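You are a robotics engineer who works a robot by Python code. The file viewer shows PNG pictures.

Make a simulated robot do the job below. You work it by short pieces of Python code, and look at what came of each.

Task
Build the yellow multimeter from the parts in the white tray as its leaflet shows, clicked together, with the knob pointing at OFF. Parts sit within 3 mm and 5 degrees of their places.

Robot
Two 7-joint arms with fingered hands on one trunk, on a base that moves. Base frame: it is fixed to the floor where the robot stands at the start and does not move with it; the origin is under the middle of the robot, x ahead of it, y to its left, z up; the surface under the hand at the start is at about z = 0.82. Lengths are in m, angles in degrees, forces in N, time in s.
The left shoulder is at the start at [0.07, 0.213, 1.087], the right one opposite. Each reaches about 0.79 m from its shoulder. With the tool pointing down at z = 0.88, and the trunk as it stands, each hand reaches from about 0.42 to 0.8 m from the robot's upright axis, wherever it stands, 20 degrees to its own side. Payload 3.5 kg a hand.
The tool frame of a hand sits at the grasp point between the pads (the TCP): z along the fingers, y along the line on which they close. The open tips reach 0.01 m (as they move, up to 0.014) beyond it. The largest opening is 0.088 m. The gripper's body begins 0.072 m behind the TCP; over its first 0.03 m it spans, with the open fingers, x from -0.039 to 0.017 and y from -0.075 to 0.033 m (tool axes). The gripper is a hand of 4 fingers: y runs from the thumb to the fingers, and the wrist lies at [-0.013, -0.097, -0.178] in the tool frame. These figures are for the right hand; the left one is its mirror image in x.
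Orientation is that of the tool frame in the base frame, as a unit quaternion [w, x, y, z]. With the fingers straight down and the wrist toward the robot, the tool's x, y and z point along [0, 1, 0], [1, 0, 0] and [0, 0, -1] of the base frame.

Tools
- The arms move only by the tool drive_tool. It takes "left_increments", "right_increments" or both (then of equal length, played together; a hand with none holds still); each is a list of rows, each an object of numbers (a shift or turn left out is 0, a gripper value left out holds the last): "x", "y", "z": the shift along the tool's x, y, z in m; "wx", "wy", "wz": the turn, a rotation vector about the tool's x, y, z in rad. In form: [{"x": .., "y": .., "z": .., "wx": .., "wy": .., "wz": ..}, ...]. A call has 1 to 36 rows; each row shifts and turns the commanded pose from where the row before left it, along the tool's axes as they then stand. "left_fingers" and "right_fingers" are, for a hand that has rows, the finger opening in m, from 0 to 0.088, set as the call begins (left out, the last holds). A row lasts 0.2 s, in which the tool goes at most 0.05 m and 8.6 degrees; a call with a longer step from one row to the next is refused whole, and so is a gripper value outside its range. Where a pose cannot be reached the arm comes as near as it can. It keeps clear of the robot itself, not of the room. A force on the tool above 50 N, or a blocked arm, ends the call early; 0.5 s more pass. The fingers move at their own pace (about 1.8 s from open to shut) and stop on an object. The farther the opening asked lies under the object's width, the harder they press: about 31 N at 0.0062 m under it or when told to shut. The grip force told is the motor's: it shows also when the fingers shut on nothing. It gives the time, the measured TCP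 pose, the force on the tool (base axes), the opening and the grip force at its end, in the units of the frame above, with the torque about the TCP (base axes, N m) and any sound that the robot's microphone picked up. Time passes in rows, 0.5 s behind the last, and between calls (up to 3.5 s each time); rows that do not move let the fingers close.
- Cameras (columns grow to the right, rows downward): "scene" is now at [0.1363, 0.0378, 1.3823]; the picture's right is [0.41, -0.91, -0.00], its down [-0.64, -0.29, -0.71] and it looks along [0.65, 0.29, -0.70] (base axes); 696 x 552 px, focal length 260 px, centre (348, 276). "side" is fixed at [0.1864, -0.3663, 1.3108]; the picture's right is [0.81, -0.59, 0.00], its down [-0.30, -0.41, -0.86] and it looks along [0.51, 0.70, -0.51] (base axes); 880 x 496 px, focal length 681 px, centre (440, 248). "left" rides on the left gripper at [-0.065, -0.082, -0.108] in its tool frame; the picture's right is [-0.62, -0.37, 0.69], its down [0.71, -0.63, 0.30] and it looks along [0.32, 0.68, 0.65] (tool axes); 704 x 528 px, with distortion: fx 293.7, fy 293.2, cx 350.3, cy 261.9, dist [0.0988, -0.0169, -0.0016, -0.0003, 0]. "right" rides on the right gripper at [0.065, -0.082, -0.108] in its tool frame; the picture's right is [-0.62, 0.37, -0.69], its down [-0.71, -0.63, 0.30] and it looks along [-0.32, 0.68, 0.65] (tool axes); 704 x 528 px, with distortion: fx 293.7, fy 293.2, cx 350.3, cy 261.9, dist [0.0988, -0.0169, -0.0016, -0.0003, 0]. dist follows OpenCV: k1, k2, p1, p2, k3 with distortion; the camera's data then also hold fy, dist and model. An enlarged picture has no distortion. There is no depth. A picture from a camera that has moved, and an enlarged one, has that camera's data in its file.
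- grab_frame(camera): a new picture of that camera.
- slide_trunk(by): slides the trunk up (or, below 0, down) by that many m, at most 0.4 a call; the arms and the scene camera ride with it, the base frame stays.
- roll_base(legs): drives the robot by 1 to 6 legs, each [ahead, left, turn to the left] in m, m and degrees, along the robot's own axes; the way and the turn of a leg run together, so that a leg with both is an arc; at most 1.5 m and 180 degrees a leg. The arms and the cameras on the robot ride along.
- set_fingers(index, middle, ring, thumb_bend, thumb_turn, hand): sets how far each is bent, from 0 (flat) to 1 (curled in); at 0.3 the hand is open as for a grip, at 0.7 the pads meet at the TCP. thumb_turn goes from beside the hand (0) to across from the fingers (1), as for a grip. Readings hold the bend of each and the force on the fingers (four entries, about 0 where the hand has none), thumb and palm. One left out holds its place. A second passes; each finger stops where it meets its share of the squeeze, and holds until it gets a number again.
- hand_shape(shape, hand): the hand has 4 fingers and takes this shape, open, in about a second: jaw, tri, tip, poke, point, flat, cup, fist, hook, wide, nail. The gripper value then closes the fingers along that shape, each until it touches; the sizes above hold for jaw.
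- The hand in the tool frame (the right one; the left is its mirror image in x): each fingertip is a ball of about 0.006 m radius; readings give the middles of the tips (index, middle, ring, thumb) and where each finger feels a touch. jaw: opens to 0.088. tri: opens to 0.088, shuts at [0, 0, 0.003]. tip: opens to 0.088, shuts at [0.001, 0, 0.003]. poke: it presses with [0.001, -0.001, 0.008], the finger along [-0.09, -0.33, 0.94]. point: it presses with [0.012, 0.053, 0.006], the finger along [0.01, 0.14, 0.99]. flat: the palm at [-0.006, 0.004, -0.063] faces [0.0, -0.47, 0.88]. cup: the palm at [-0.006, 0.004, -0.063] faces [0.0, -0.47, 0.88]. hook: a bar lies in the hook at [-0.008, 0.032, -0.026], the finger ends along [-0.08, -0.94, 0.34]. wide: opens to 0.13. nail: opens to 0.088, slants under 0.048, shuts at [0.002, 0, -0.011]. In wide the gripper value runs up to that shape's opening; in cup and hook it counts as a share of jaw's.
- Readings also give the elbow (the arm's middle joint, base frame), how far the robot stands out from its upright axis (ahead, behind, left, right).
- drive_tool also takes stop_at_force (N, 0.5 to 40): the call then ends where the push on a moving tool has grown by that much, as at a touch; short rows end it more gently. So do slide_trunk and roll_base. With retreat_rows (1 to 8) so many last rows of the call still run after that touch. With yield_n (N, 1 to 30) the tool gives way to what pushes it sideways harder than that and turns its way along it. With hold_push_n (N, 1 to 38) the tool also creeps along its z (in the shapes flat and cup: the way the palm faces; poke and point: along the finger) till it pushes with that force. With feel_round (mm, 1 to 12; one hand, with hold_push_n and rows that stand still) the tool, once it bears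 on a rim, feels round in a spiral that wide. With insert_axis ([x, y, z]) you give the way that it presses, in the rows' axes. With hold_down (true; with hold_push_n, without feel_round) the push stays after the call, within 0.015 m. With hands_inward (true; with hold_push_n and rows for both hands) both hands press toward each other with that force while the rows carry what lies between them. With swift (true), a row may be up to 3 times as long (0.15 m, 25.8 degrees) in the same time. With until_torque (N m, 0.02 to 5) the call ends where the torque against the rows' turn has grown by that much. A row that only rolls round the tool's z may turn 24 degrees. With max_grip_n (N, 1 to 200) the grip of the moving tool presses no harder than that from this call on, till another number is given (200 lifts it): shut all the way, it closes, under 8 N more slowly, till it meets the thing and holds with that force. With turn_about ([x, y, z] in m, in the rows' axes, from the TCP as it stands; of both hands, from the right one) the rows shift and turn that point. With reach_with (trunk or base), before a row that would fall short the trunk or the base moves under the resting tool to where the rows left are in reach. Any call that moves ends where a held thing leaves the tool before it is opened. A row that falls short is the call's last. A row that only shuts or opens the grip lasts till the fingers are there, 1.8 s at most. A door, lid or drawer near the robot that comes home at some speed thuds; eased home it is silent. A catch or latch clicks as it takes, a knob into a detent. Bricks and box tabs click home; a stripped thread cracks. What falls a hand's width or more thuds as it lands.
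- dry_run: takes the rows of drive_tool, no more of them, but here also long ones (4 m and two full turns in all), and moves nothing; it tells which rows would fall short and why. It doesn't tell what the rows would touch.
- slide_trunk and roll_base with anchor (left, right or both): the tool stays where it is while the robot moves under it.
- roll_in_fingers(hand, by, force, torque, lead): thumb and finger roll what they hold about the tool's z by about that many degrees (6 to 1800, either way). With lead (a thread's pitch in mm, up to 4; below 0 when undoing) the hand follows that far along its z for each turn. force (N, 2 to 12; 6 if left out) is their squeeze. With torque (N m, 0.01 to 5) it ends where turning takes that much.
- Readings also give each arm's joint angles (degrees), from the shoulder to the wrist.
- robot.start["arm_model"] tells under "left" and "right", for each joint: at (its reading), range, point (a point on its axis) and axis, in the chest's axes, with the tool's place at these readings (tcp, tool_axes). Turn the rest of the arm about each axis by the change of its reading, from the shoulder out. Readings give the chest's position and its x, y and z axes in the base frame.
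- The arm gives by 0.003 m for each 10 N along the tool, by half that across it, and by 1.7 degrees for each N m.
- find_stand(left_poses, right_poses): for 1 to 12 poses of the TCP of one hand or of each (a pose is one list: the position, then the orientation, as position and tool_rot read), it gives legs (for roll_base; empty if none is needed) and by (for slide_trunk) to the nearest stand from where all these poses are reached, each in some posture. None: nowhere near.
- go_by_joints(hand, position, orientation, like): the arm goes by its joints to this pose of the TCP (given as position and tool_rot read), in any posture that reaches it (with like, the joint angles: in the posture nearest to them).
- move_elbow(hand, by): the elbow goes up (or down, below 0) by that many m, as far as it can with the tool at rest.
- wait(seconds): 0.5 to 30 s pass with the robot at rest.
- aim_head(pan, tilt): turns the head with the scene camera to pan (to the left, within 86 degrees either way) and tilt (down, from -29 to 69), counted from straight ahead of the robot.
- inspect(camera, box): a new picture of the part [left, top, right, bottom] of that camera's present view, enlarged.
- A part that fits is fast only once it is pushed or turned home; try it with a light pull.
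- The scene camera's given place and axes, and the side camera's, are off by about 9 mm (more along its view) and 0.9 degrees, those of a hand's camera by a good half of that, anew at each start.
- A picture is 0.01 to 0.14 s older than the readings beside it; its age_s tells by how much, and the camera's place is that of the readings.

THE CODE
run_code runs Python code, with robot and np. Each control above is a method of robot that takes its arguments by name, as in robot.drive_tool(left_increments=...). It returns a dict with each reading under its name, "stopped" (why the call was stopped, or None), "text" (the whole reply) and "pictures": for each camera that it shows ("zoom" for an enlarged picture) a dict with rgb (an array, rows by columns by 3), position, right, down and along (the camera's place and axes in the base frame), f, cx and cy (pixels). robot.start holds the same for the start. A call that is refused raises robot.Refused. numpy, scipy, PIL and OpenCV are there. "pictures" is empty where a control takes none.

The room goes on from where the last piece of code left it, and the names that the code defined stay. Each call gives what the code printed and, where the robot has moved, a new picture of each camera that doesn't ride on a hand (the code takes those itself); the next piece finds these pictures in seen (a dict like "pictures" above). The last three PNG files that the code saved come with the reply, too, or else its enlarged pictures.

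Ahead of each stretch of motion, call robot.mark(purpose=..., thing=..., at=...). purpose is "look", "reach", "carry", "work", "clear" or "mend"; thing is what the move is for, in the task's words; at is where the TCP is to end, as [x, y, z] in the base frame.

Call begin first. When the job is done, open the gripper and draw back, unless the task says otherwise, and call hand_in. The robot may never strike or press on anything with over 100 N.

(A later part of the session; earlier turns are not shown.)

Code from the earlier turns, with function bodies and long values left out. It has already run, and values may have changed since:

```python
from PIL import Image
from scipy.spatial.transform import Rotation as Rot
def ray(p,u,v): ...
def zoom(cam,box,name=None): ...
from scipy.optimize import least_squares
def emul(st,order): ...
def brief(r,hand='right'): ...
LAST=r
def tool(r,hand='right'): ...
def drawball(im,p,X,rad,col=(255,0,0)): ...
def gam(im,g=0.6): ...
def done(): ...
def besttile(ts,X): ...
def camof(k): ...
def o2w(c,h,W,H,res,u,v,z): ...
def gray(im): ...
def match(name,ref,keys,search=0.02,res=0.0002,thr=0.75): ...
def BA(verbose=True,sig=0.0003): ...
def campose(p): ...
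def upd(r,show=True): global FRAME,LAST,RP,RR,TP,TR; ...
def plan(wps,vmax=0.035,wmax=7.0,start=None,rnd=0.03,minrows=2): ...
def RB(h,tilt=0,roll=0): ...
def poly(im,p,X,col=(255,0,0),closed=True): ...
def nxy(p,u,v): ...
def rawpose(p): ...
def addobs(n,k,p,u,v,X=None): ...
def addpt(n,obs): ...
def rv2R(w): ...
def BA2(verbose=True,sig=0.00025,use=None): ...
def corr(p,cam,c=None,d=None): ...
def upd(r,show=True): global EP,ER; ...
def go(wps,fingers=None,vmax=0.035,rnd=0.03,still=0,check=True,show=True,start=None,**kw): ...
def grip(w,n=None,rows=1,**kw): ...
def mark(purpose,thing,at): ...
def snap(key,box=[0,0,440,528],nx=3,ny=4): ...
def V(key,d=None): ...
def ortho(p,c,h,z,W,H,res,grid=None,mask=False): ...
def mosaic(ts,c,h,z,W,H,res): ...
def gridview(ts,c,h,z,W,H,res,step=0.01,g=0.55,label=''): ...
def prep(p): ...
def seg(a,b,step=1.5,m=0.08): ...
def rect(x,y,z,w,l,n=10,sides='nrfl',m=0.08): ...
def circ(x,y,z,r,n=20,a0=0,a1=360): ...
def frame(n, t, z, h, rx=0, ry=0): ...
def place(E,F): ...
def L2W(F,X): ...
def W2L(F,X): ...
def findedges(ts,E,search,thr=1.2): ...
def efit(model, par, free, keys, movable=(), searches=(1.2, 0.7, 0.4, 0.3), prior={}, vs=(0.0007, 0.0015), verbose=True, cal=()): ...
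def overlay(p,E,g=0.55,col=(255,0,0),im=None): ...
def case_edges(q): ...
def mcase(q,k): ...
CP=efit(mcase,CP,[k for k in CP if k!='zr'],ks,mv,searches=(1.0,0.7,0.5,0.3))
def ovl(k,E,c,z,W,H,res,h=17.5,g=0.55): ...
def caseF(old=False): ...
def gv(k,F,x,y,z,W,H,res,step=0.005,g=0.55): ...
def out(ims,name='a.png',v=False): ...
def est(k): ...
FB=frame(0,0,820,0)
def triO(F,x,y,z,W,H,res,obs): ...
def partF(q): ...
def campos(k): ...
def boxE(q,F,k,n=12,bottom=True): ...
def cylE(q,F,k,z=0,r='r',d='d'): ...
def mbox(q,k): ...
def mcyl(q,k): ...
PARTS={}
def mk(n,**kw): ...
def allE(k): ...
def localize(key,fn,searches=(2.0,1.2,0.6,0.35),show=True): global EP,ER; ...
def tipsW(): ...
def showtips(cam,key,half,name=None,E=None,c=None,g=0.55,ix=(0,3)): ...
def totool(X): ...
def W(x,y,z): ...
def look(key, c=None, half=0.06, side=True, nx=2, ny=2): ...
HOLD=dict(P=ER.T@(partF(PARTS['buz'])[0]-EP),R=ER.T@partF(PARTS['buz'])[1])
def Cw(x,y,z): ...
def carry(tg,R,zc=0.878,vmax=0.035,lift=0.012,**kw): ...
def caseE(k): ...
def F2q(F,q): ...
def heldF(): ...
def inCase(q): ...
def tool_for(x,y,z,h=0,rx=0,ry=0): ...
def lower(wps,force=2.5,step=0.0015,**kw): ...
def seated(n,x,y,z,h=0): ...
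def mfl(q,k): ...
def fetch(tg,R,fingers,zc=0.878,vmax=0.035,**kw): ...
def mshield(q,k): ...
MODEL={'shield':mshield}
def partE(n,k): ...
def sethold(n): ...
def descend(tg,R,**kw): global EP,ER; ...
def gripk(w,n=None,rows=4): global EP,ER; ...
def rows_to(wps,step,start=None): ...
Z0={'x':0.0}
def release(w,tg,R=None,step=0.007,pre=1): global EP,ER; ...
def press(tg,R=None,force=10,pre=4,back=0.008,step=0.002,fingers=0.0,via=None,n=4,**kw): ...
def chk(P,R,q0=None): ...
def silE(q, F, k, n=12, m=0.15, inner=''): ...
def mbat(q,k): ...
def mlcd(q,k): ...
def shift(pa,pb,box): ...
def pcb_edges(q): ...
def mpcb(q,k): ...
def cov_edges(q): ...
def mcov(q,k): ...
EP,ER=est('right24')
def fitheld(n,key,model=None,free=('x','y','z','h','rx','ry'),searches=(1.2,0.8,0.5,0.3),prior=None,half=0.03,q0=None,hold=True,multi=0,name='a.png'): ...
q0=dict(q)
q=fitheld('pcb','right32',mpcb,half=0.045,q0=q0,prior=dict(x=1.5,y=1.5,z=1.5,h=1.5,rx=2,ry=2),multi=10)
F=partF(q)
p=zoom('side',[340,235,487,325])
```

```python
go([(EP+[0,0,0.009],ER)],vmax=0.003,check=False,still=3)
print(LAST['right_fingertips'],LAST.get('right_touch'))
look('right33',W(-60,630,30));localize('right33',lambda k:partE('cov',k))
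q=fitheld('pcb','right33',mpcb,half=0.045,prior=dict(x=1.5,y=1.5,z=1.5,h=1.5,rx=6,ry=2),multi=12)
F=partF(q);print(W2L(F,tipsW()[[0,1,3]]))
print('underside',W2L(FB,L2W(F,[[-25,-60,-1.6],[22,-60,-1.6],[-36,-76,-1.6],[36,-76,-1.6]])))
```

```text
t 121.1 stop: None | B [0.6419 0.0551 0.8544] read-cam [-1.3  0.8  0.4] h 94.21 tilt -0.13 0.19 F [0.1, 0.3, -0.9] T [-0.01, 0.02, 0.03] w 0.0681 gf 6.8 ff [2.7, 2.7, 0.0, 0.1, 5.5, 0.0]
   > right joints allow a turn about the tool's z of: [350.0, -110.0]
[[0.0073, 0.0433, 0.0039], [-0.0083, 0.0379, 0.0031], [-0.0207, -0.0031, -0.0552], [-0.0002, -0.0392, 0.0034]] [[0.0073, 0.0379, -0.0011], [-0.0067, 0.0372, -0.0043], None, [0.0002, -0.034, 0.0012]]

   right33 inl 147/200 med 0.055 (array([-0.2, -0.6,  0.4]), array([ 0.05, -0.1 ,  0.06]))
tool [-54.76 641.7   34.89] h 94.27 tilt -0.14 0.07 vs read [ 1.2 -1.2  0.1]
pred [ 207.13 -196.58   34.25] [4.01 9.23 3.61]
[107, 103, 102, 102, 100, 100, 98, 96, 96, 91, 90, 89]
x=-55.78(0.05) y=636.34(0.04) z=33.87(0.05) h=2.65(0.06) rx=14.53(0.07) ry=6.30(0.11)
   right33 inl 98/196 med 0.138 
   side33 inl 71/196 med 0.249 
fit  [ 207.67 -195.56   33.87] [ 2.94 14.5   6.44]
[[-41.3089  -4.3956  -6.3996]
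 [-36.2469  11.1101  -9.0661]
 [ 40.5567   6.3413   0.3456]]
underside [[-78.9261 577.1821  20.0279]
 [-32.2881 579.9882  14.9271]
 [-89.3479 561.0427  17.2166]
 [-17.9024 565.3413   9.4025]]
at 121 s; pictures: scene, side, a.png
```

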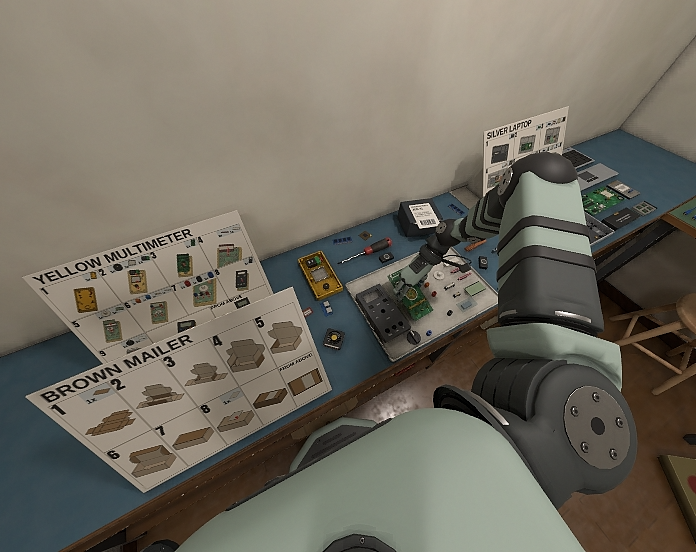

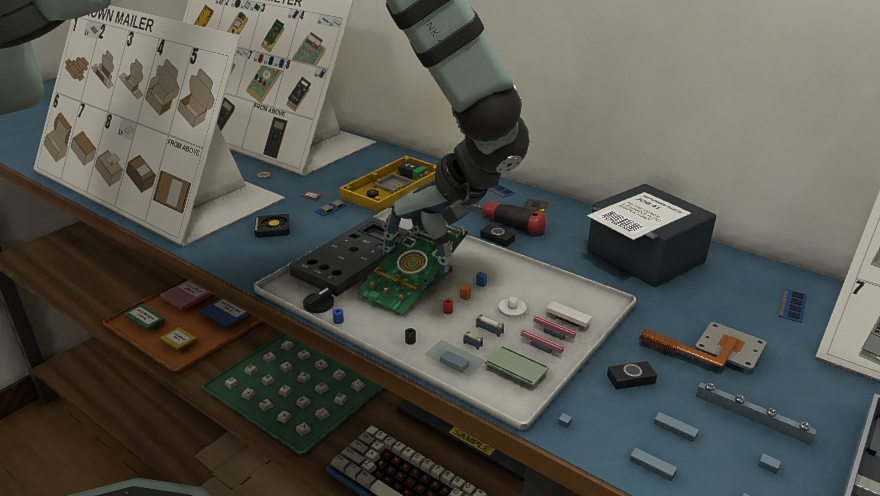

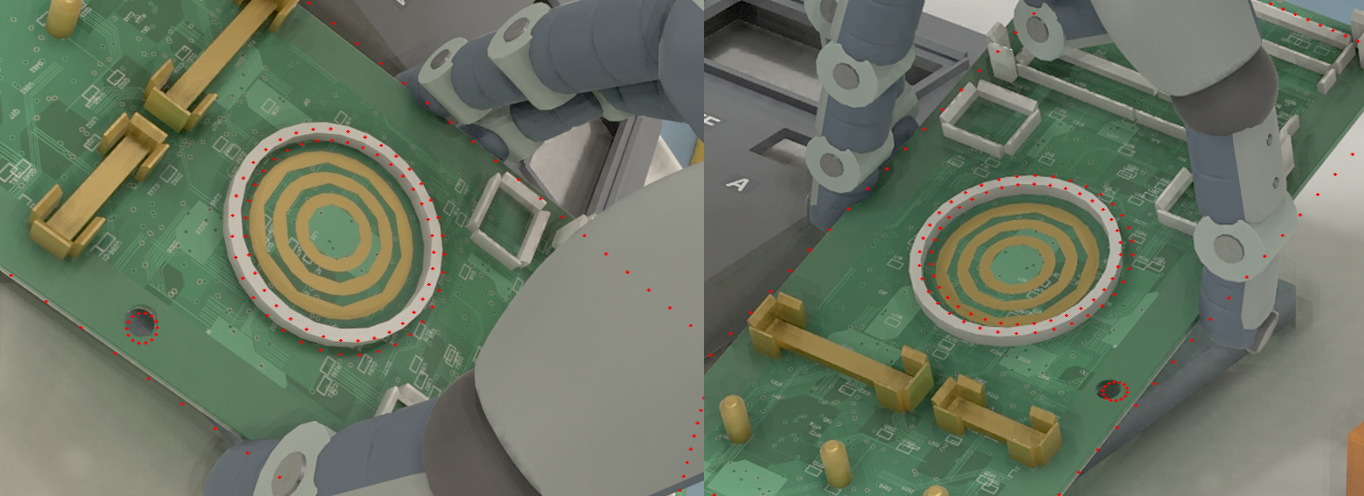

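```python
mark('mend','circuit board',EP-[0,0,0.013])
go([(EP-[0,0,0.013],ER)],vmax=0.003,check=False,stop_at_force=4)
print(LAST['right_bend'],LAST['right_fingertips'],LAST.get('right_touch'))
look('right34',W(-60,630,22));localize('right34',lambda k:partE('cov',k))
q0=dict(PARTS['pcb']);q0.update(x=-56,y=635.5,z=21.3,h=3.5,rx=6.5,ry=3.5)
q=fitheld('pcb','right34',mpcb,half=0.045,q0=q0,prior=dict(x=1.5,y=1.5,z=1.5,h=1.5,rx=2,ry=2),multi=10)
F=partF(q);print(W2L(F,tipsW()[[0,1,3]]))
```

```text
t 122.9 stop: None | B [0.6416 0.0541 0.8418] read-cam [-1.9  1.6 -0.4] h 94.23 tilt -0.16 0.20 F [0.5, 0.3, -0.2] T [-0.03, 0.03, -0.01] w 0.0681 gf 6.9 ff [2.7, 3.4, 0.0, 0.1, 5.7, 0.0]
   > right joints allow a turn about the tool's z of: [350.0, -110.0]
[0.35, 0.42, 1.0, 0.41, 0.99] [[0.0073, 0.0433, 0.0039], [-0.0083, 0.0379, 0.0031], [-0.0207, -0.0031, -0.0552], [-0.0002, -0.0392, 0.0034]] [[0.0076, 0.0367, -0.0029], [-0.0071, 0.0364, -0.003], None, [0.0003, -0.0354, 0.0014]]

   right34 inl 149/200 med 0.044 (array([-0.8,  0.3, -0.5]), array([ 0.02, -0.08,  0.04]))
tool [-54.64 641.09  21.42] h 94.27 tilt -0.15 0.12 vs read [ 1.2 -1.3  0. ]
pred [ 207.46 -196.4    21.3 ] [4.42 6.5  3.52]
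[208, 207, 207, 206, 203, 115, 114, 102, 93, 90]
x=-56.22(0.04) y=634.32(0.03) z=22.19(0.04) h=3.42(0.04) rx=6.92(0.04) ry=4.05(0.07)
   right34 inl 168/196 med 0.047 
   side34 inl 110/196 med 0.154 
fit  [ 207.26 -197.58   22.19] [4.29 6.92 4.07]
[[-40.7939  -2.0055  -7.2472]
 [-35.6228  13.673   -8.0253]
 [ 41.3993   7.0376  -2.2223]]
at 123 s; pictures: scene, side, a.png
```

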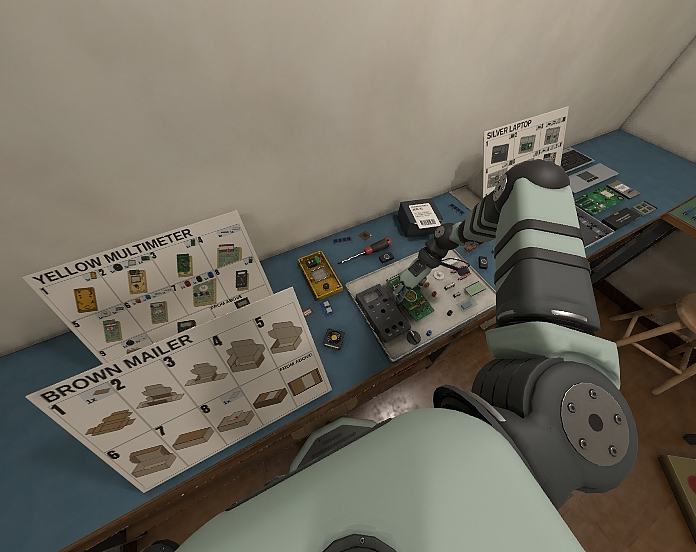

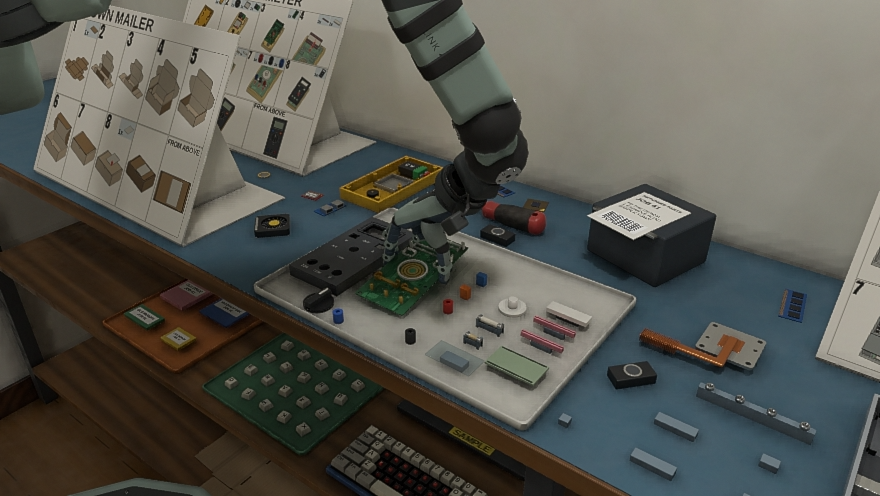

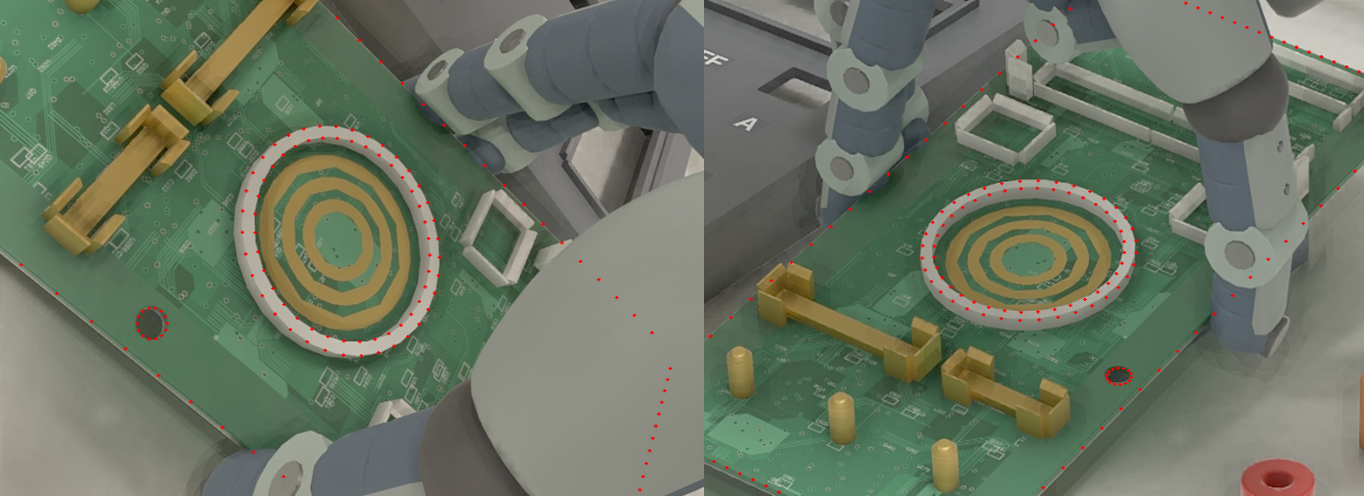

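```python
P_,R_=EP,ER
r=upd(robot.set_fingers(middle=0.22,hand='right'));print(r['right_bend'],r['right_fingertips'],r.get('right_touch'))
EP,ER=P_,R_
ff=r['right_finger forces']
if min(ff[0],ff[4])>1.5:
    go([(EP+[0,0,0.010],ER)],vmax=0.003,check=False,still=2)
print(LAST['right_bend'],LAST['right_fingertips'],LAST.get('right_touch'))
look('right35',W(-60,630,26));localize('right35',lambda k:partE('cov',k))
q=fitheld('pcb','right35',mpcb,half=0.045,prior=dict(x=2,y=1.5,z=1.5,h=2,rx=7,ry=2),multi=16)
F=partF(q);print(W2L(F,tipsW()[[0,1,3]]))
```

```text
t 123.8 stop: None | B [0.6416 0.0541 0.8418] read-cam [-1.8  1.7 -0.3] h 94.22 tilt -0.17 0.14 F [0.7, 0.2, -0.1] T [0.01, 0.0, -0.02] w 0.0661 gf 4.1 ff [4.2, 0.1, 0.1, 0.0, 4.2, 0.0]
[0.36, 0.32, 1.0, 0.41, 0.99] [[0.0073, 0.0433, 0.0039], [-0.0062, 0.0475, 0.0029], [-0.0207, -0.0031, -0.0552], [0.0005, -0.0376, 0.0033]] [[0.0071, 0.0389, -0.001], None, None, [0.0, -0.0325, 0.002]]
t 125.5 stop: None | B [0.6424 0.0548 0.8518] read-cam [-1.5  0.5 -1.1] h 94.25 tilt -0.22 0.11 F [0.3, -0.7, 0.3] T [0.02, 0.02, 0.01] w 0.0661 gf 4.2 ff [4.3, 0.0, 0.0, 0.0, 4.3, 0.1]
   > right joints allow a turn about the tool's z of: [350.0, -110.0]
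[0.36, 0.3, 1.0, 0.43, 0.98] [[0.0073, 0.0433, 0.0039], [-0.007, 0.0494, 0.003], [-0.0207, -0.0031, -0.0552], [0.0005, -0.0376, 0.0033]] [[0.0073, 0.0388, -0.0004], None, None, [-0.0007, -0.0332, 0.0016]]

   right35 inl 145/200 med 0.050 (array([-0.7, -0.6, -0.7]), array([-0.  , -0.08,  0.01]))
tool [-54.44 641.69  31.09] h 94.26 tilt -0.19 0.03 vs read [ 1.  -1.1  0.4]
pred [ 207.45 -196.98   31.85] [4.02 7.   4.14]
[197, 196, 193, 120, 119, 118, 115, 110, 109, 106, 104, 98, 96, 96, 93, 88]
x=-57.59(0.04) y=634.90(0.03) z=31.00(0.04) h=3.94(0.04) rx=7.66(0.04) ry=3.35(0.07)
   right35 inl 163/196 med 0.049 
   side35 inl 104/196 med 0.180 
fit  [ 205.88 -197.04   31.  ] [4.83 7.65 3.37]
[[-39.3819  -1.6238  -5.8009]
 [-45.546   12.6125  -7.158 ]
 [ 41.3516   5.9245  -1.7346]]
at 126 s; pictures: scene, side, a.png
```

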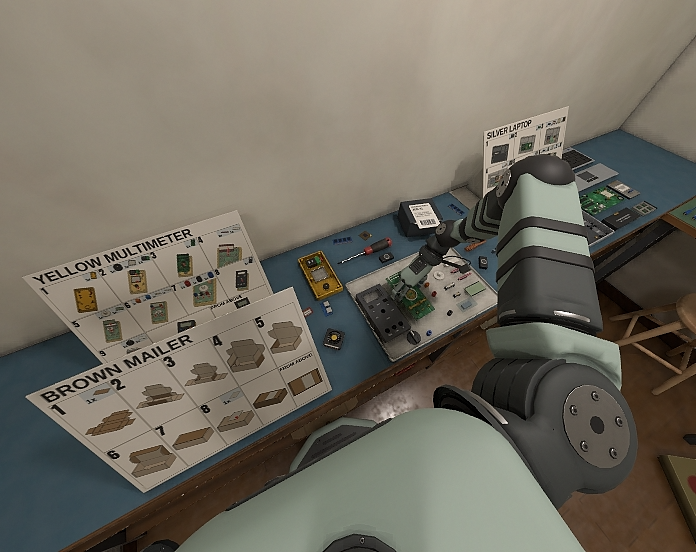

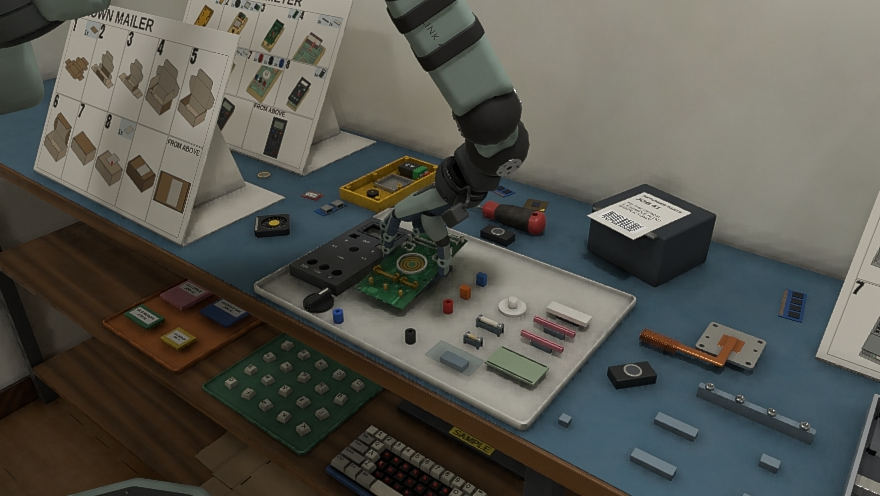

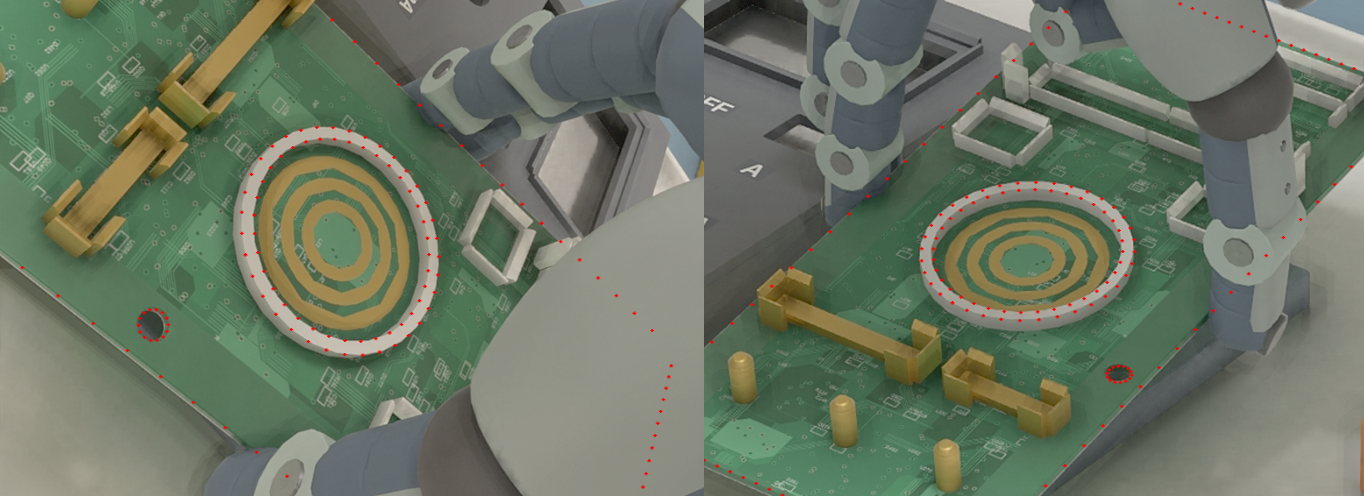

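```python
def pcb_target(z,rx=None,ry=None,dy=0.0):
    # tool pose that keeps the board's present slant and puts its holes over the pins; z = height of the board's middle
    Fh=heldF();e=Rot.from_matrix(caseF()[1].T@Fh[1]).as_euler('ZXY',degrees=True)
    rx=e[1] if rx is None else rx;ry=e[2] if ry is None else ry
    def f(x):
        R=Rot.from_euler('ZXY',[x[2],rx,ry],degrees=True).as_matrix();H=np.array([[-31,-72,-1.6],[31,-20,-1.6]])@R.T+[x[0],x[1],z]
        return np.r_[1.5*(H[0,:2]-[-31,-72+dy]),H[1,:2]-[31,-20]]
    x=least_squares(f,[0,0,0]).x
    return tool_for(x[0],x[1],z,x[2],rx,ry)
tg,Rt=pcb_target(43)
mark('carry','circuit board',tg-[0,0,0.014])
carry(tg,Rt,zc=0.882,vmax=0.022,lift=0.008)
print(LAST['right_fingertips'],LAST.get('right_touch'),LAST['right_joint angles'])
look('right36');localize('right36',caseE)
q=fitheld('pcb','right36',mpcb,half=0.06,prior=dict(x=1.5,y=1.5,z=1.5,h=1.5,rx=3,ry=2),multi=8)
F=partF(q);print('holes',W2L(caseF(),L2W(F,[[-31,-72,-1.6],[31,-20,-1.6],[31,-72,-1.6]])),'tips',W2L(caseF(),tipsW()[[0,1,3]]))
Image.fromarray(gam(FRAME['rgb'])).save('b.png')
```

```text
t 130.1 stop: None | B [0.8413 0.2563 0.8642] read-cam [-0.7  0.3 -2.4] h 89.38 tilt -0.33 0.13 F [0.1, -0.4, 1.1] T [-0.02, -0.04, 0.02] w 0.0661 gf 4.3 ff [4.2, 0.1, 0.0, 0.1, 4.3, 0.1]
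   > right joints allow a turn about the tool's z of: [160.0, -10.0]
[[0.0073, 0.0433, 0.0039], [-0.007, 0.0494, 0.003], [-0.0207, -0.0031, -0.0552], [0.0005, -0.0376, 0.0033]] [[0.0072, 0.0392, -0.0012], None, None, [-0.0002, -0.0334, 0.0021]] [87.5, 14.4, 23.9, 38.6, -23.8, -57.5, -86.7]

   right36 inl 219/380 med 0.074 (array([ 0. ,  0. , -0.7]), array([ 0.04, -0.09,  0.12]))
tool [-256.44  841.31   43.62] h 89.51 tilt -0.34 0.03 vs read [ 0.7 -0.1  1.8]
pred [-0.53 -1.11 43.54] [-0.18  7.65  3.54]
[248, 248, 248, 180, 163, 145, 114, 83]
x=-260.26(0.04) y=834.84(0.03) z=43.25(0.03) h=-0.98(0.04) rx=8.55(0.04) ry=3.30(0.06)
   right36 inl 166/196 med 0.069 
   side36 inl 161/196 med 0.072 
fit  [-0.64 -1.07 43.25] [-0.11  8.55  3.33]
holes [[-31.8193 -72.2436  32.7528]
 [ 30.1768 -20.4063  36.9219]
 [ 30.0771 -71.8289  29.1948]] tips [[-40.1898  -2.311   39.9855]
 [-46.44    11.9221  40.9143]
 [ 40.6333   5.3716  40.0962]]
at 130 s; pictures: scene, side, a.png, b.png
```

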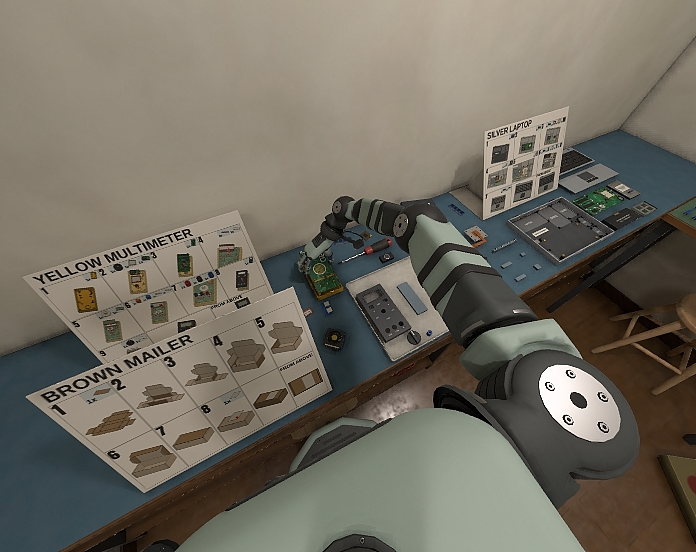

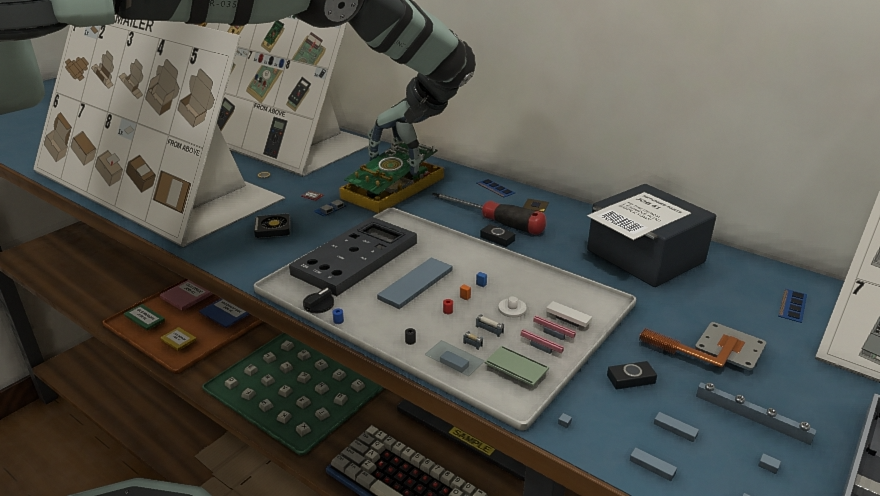

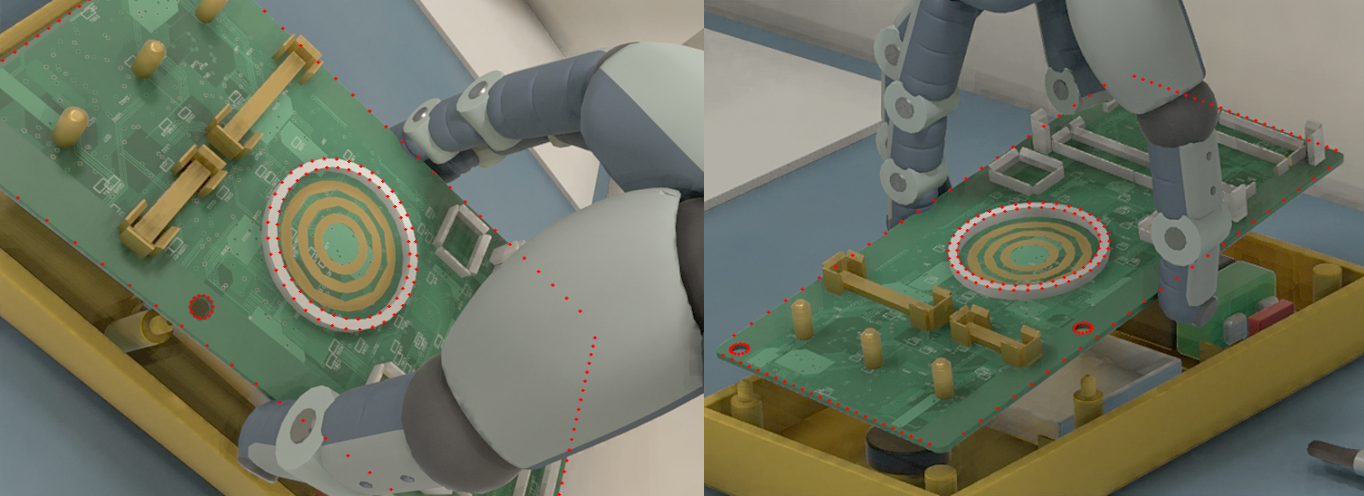

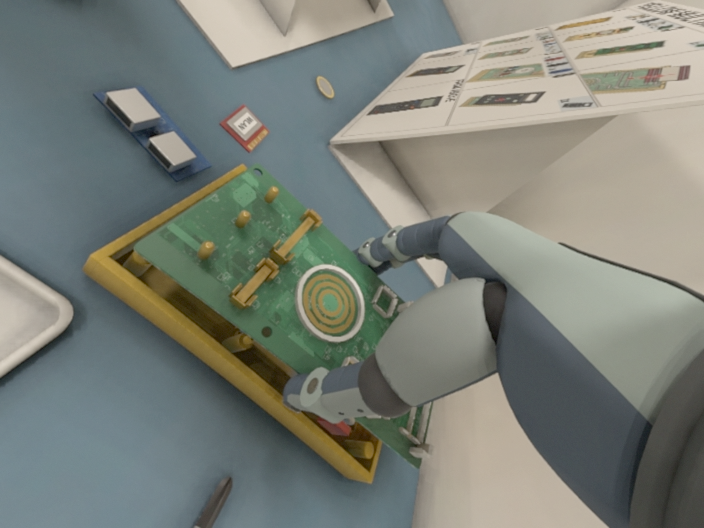

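```python
b=showtips('side','side36',0.06,None,c=F[0])
for uv,xy in (((152,381),(-31,-72)),((494,375),(31,-20))):
    o,d=ray(b,*uv);P=Cw(*xy,0);n_=np.array([d[0],d[1],0]);X=o+d*((P-o)@n_)/(d@n_);print('pin tip',W2L(caseF(),X))
lower([pcb_target(40),pcb_target(35.0)],force=2.5,step=0.002)
look('right37');localize('right37',caseE)
q=fitheld('pcb','right37',mpcb,half=0.06,prior=dict(x=1,y=1,z=1,h=1,rx=2,ry=2),multi=5)
F=partF(q);print('holes',W2L(caseF(),L2W(F,[[-31,-72,-1.6],[31,-20,-1.6],[31,-72,-1.6]])),'tips',W2L(caseF(),tipsW()[[0,1,3]]))
showtips('side','side37',0.025,'b.png',c=Cw(0,-46,25));
```

```text
pin tip [-30.8477 -71.8426  25.9125]
pin tip [ 31.0161 -19.9859  26.1828]
t 131.7 stop: None | B [0.8421 0.2556 0.8562] read-cam [-1.9  0.2 -1.3] h 89.35 tilt -0.37 0.05 F [-0.8, 0.0, -0.5] T [0.01, -0.02, 0.0] w 0.0661 gf 4.0 ff [4.1, 0.0, 0.0, 0.0, 4.3, 0.0]
   > right joints allow a turn about the tool's z of: [160.0, -10.0]

   right37 inl 200/380 med 0.077 (array([-0.4,  0.1, -0.5]), array([-0.03, -0.11,  0.14]))
tool [-255.8   841.74   35.64] h 89.49 tilt -0.30 -0.04 vs read [ 1.6 -0.1  0.7]
pred [-0.01 -0.63 35.26] [-0.38  8.61  3.31]
[250, 250, 249, 249, 249]
x=-259.54(0.04) y=835.28(0.03) z=35.41(0.04) h=-0.97(0.04) rx=8.22(0.04) ry=3.21(0.06)
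   right37 inl 169/196 med 0.054 
   side37 inl 166/196 med 0.073 
fit  [ 0.07 -0.62 35.41] [-0.09  8.22  3.23]
holes [[-31.0787 -71.8571  25.2728]
 [ 30.9027 -19.9869  29.2464]
 [ 30.8235 -71.4531  21.8149]] tips [[-39.5565  -1.8481  31.9615]
 [-45.8016  12.3865  32.9034]
 [ 41.2696   5.8014  32.1362]]
at 132 s; pictures: scene, side, a.png, b.png
```

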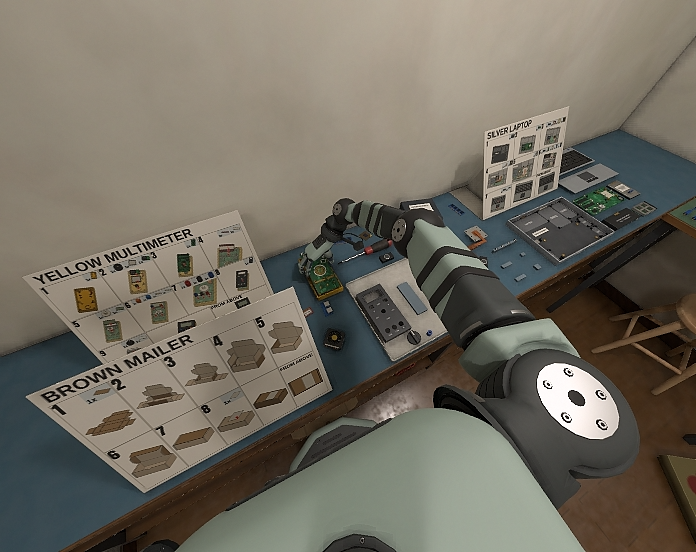

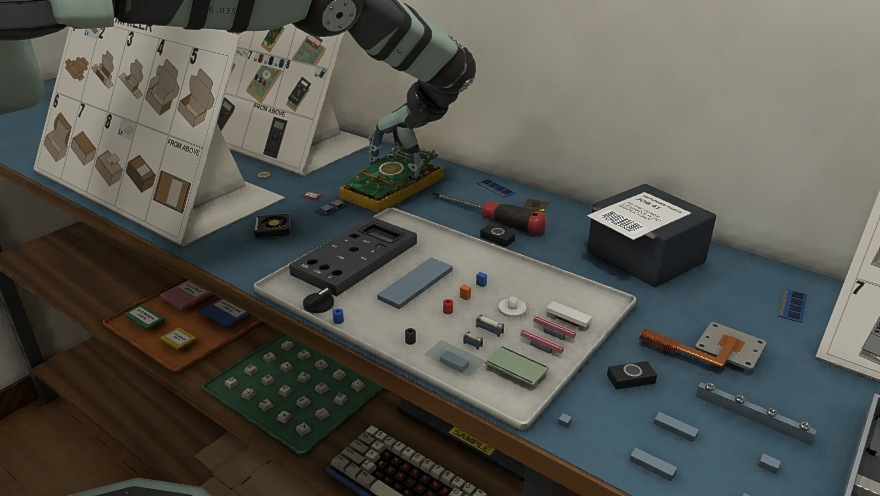

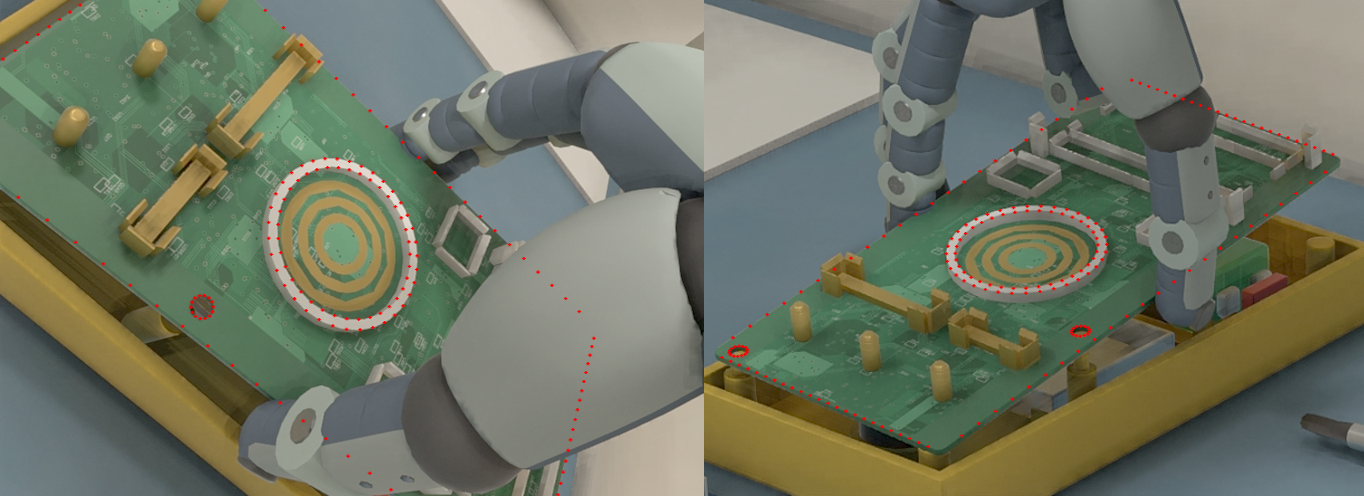

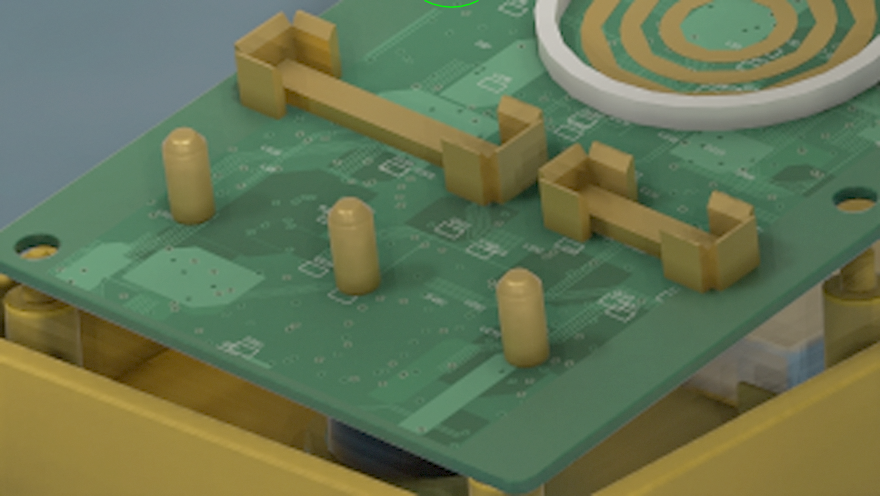

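```python
lower([(EP+caseF()[1]@np.array([0,0.0002,-0.0095]),ER)],force=3.5,step=0.0015)
print(LAST['right_fingertips'],LAST.get('right_touch'))
look('right38');localize('right38',caseE)
q0=F2q(heldF(),PARTS['pcb']);q0['rx']=3.8
q=fitheld('pcb','right38',mpcb,half=0.06,q0=q0,prior=dict(x=1,y=1,z=1,h=1,rx=2,ry=2),multi=6)
F=partF(q);print('holes',W2L(caseF(),L2W(F,[[-31,-72,-1.6],[31,-20,-1.6],[31,-72,-1.6]])),'tips',W2L(caseF(),tipsW()[[0,1,3]]))
showtips('side','side38',0.03,'b.png',c=Cw(0,-46,25));
```

```text
t 134.0 stop: stopped in row 9 (right hand): the force on the tool changed by as much as was asked; the commanded pose now lies on the row's line, as far along as the tool got | B [0.8425 0.2562 0.8488] read-cam [-1.3  0.3 -0.5] h 89.46 tilt -0.36 -0.05 F [-0.3, 0.1, 1.5] T [-0.03, 0.01, -0.02] w 0.0661 gf 4.9 ff [4.8, 0.1, 0.0, 0.1, 5.3, 0.0]
   > right joints allow a turn about the tool's z of: [160.0, 0.0]
   > stopped in row 9 (right hand): the force on the tool changed by as much as was asked; the commanded pose now lies on the row's line, as far along as the tool got
[[0.0073, 0.0433, 0.0039], [-0.0064, 0.0552, 0.0018], [-0.0207, -0.0031, -0.0552], [0.0005, -0.0376, 0.0033]] [[0.0066, 0.0393, -0.0001], None, None, [0.0, -0.0336, 0.0031]]

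   right38 inl 192/380 med 0.084 (array([-0.4,  0. , -0.3]), array([-0.03, -0.04,  0.04]))
tool [-256.27  842.1    28.49] h 89.50 tilt -0.31 -0.08 vs read [ 1.  -0.4  0.2]
pred [-0.4  -0.26 28.26] [-0.18  3.8   3.24]
[253, 253, 252, 252, 252, 252]
x=-259.92(0.04) y=835.62(0.03) z=28.62(0.04) h=-0.92(0.04) rx=3.23(0.04) ry=2.74(0.06)
   right38 inl 168/196 med 0.060 
   side38 inl 176/196 med 0.073 
fit  [-0.32 -0.29 28.62] [0.12 3.23 2.74]
holes [[-31.2046 -72.2404  24.4474]
 [ 30.6128 -20.0234  24.4188]
 [ 30.7241 -71.9406  21.4888]] tips [[-40.0304  -1.4982  24.8139]
 [-52.0658  12.0697  26.9988]
 [ 40.7936   6.1734  24.9813]]
at 134 s; pictures: scene, side, a.png, b.png
```

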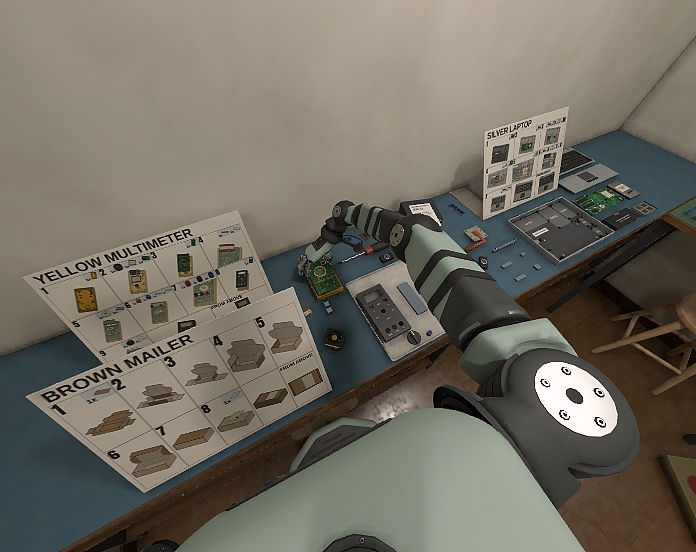

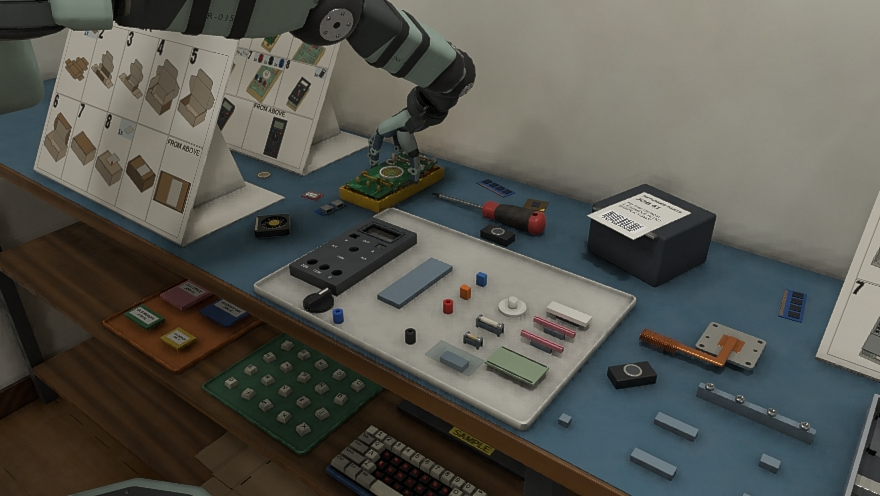

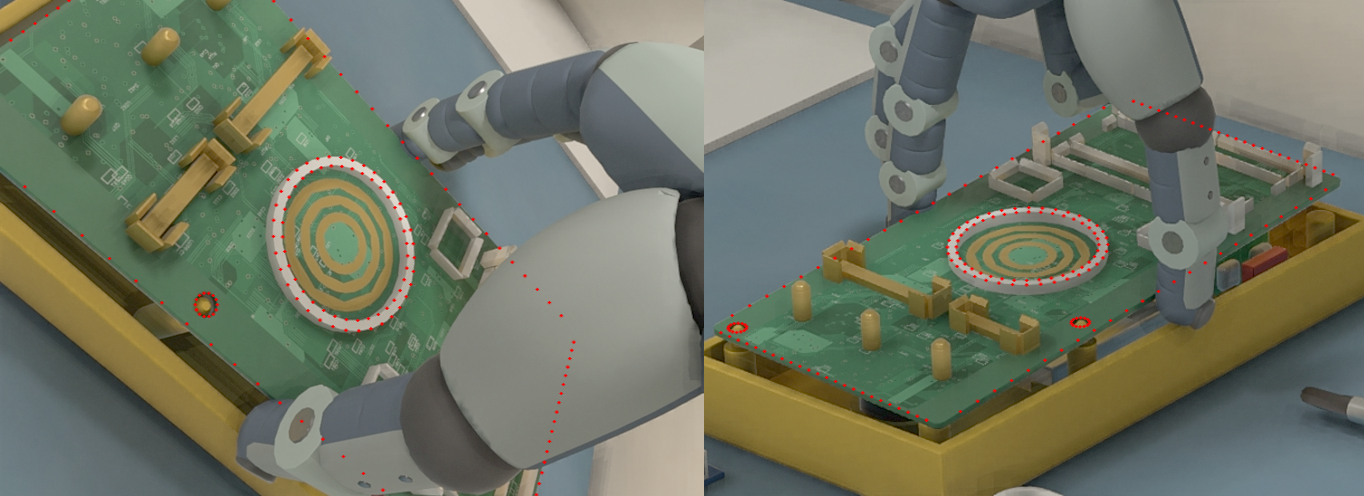

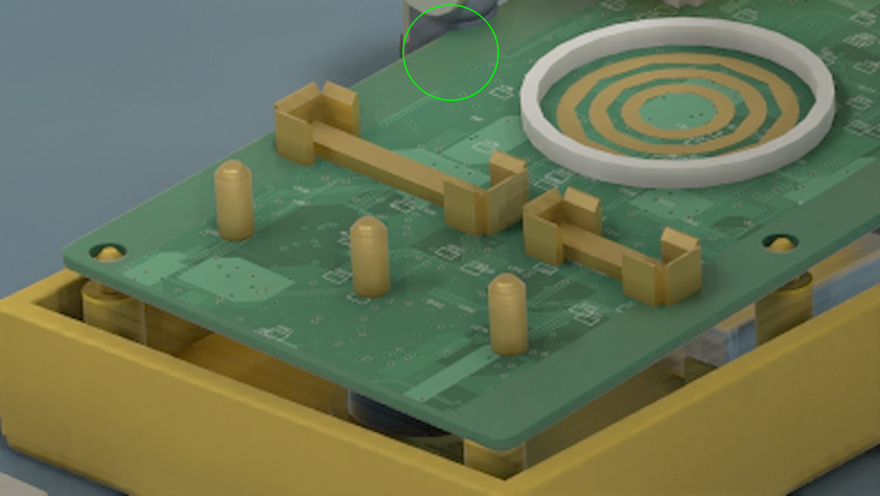

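```python
mark('clear','circuit board',Cw(0,0,50))
release(0.084,Cw(0,0,50),pre=3,step=0.008)
look('right39',Cw(0,0,25));localize('right39',caseE)
q=fitheld('pcb','right39',mpcb,half=0.06,q0=seated('pcb',0,0,23.2),hold=False,prior=dict(x=1,y=1,z=1,h=1,rx=1,ry=1),multi=5)
print(efit(lambda q,k:place(case_edges(q),frame(q['n'],q['t'],820,q['h'])),CP,['n','t','h'],['side39'],searches=(1,0.5,0.3)) and '')
```

```text
t 137.2 stop: None | B [0.8357 0.2587 0.8689] read-cam [-0.9  0.1  1.6] h 89.44 tilt -0.38 0.10 F [-0.1, -0.7, -0.3] T [0.03, 0.02, 0.0] w 0.0797 gf 0.0 ff [0.0, 0.0, 0.0, 0.0, 0.0, 0.0]
   > right joints allow a turn about the tool's z of: [160.0, -10.0]

   right39 inl 200/380 med 0.048 (array([-0.3,  0.9,  0.7]), array([ 0.02, -0.05,  0.1 ]))
tool [-259.82  835.56   49.68] h 89.54 tilt -0.39 0.05 vs read [ 0.5  1.  -0.8]
pred [-0.   0.  23.2] [-0.  0.  0.]
[258, 139, 137, 134, 110]
x=-260.08(0.03) y=835.98(0.03) z=24.08(0.04) h=-0.67(0.04) rx=0.07(0.04) ry=-0.11(0.06)
   right39 inl 159/196 med 0.056 
   side39 inl 163/196 med 0.053 
fit  [-0.48  0.07 24.08] [ 0.45  0.07 -0.11]
n=835.65(0.06) t=259.55(0.05) h=-1.18(0.05)
   side39 inl 210/380 med 0.150
at 137 s; pictures: scene, side, a.png
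```

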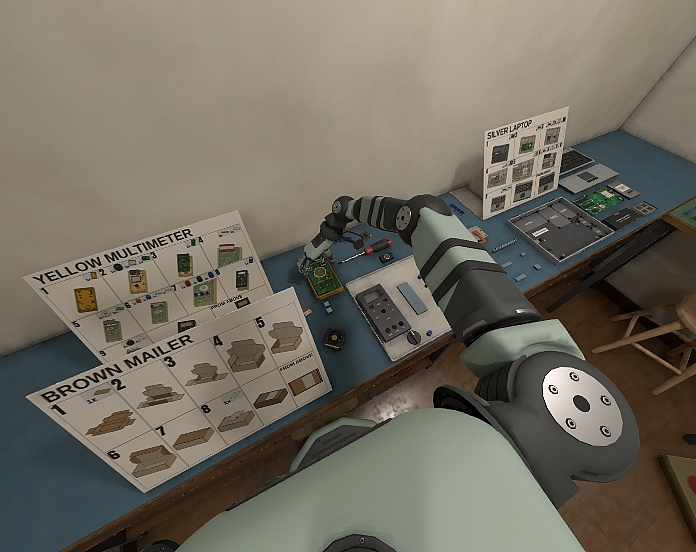

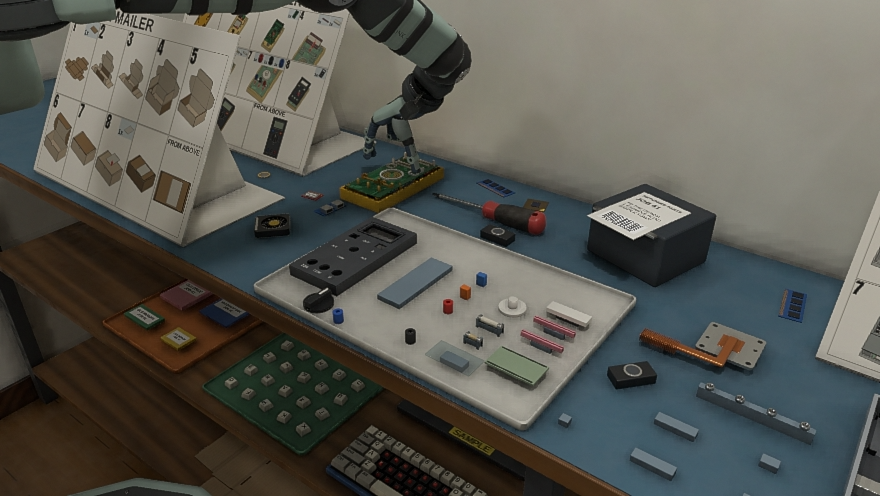

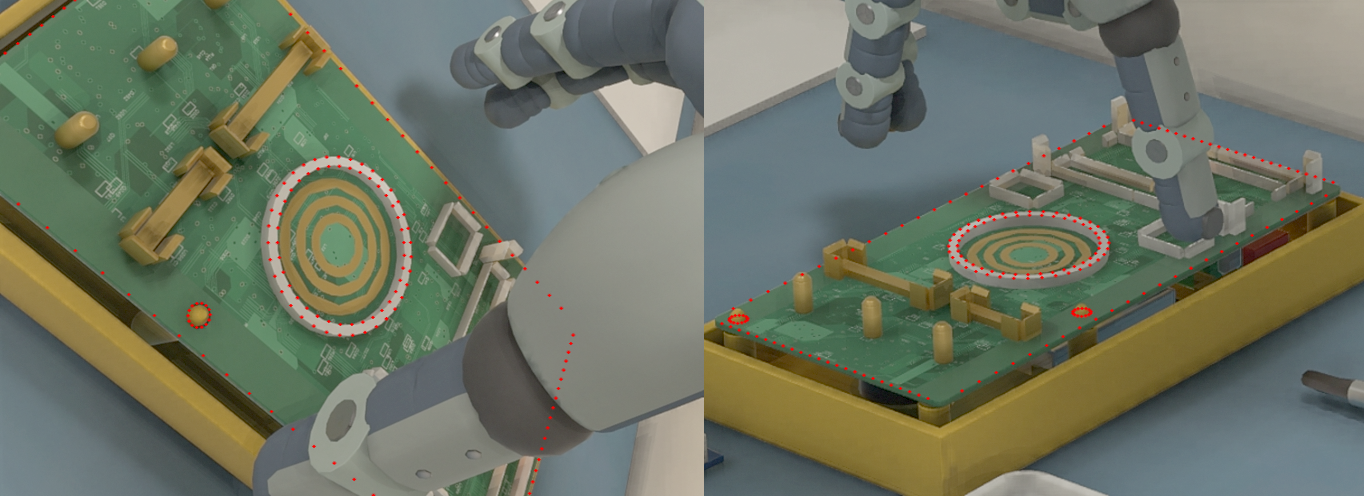

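```python
def press(tg,R=None,force=10,pre=0,step=0.002,fingers=0.0,via=None,n=4,vstep=0.004):
    R=ER if R is None else R
    rows=[Z0]*pre
    if via is not None: rows+=rows_to([(via,R)],vstep)[:]+rows_to([(tg,R)],step,start=(via,R))
    else: rows+=rows_to([(tg,R)],step)
    kw=dict(right_fingers=float(fingers),max_grip_n=n) if fingers is not None else {}
    return upd(robot.drive_tool(right_increments=rows+[Z0]*2,stop_at_force=force,**kw))
mark('work','circuit board',Cw(0,-3,33))
P_,R_=EP,ER;upd(robot.hand_shape(shape='tip',hand='right'));EP,ER=P_,R_
r=press(Cw(0,-3,24),force=14,pre=7,step=0.003)
print(r['right_fingertips'])
look('right40',Cw(0,0,25));localize('right40',caseE)
q=fitheld('pcb','right40',mpcb,half=0.06,q0=seated('pcb',0,0,23.0),hold=False,prior=dict(x=1,y=1,z=1,h=1,rx=1,ry=1),multi=5)
```

```text
t 138.1 stop: None | B [0.8357 0.2583 0.8691] read-cam [-0.9 -0.   1.5] h 89.41 tilt -0.37 0.06 F [-0.5, -0.3, 0.2] T [0.01, 0.01, -0.02] w 0.0821 gf 0.1 ff [0.0, 0.1, 0.0, 0.0, 0.0, 0.0]
t 145.4 stop: stopped in row 18 (right hand): the force on the tool changed by as much as was asked; the commanded pose now lies on the row's line, as far along as the tool got | B [0.8346 0.2579 0.8537] read-cam [-1.4  1.2 -0.5] h 89.35 tilt -0.07 -0.18 F [0.3, 0.7, 2.6] T [-0.03, 0.0, 0.04] w 0.0002 gf 3.6 ff [0.1, 0.1, 0.1, 0.0, 0.0, 0.1]
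   > right joints allow a turn about the tool's z of: [160.0, -10.0]
   > stopped in row 18 (right hand): the force on the tool changed by as much as was asked; the commanded pose now lies on the row's line, as far along as the tool got
[[0.0023, 0.0014, 0.0029], [-0.0068, -0.0015, -0.0462], [-0.0203, -0.0048, -0.0534], [-0.001, -0.0064, 0.0024]]

   right40 inl 214/380 med 0.069 (array([-0.2,  0.9, -0.8]), array([ 0.03, -0.09,  0.16]))
tool [-259.04  834.67   33.03] h 89.51 tilt -0.07 -0.28 vs read [ 1.1 -0.1 -0.2]
pred [-0.  0. 23.] [-0.  0.  0.]
[215, 214, 213, 170, 170]
x=-259.74(0.04) y=835.88(0.03) z=22.76(0.04) h=-0.79(0.04) rx=-0.01(0.03) ry=-0.21(0.06)
   right40 inl 157/196 med 0.062 
   side40 inl 148/196 med 0.112 
fit  [-0.14 -0.03 22.76] [ 0.33 -0.01 -0.21]
at 145 s; pictures: scene, side, a.png
```

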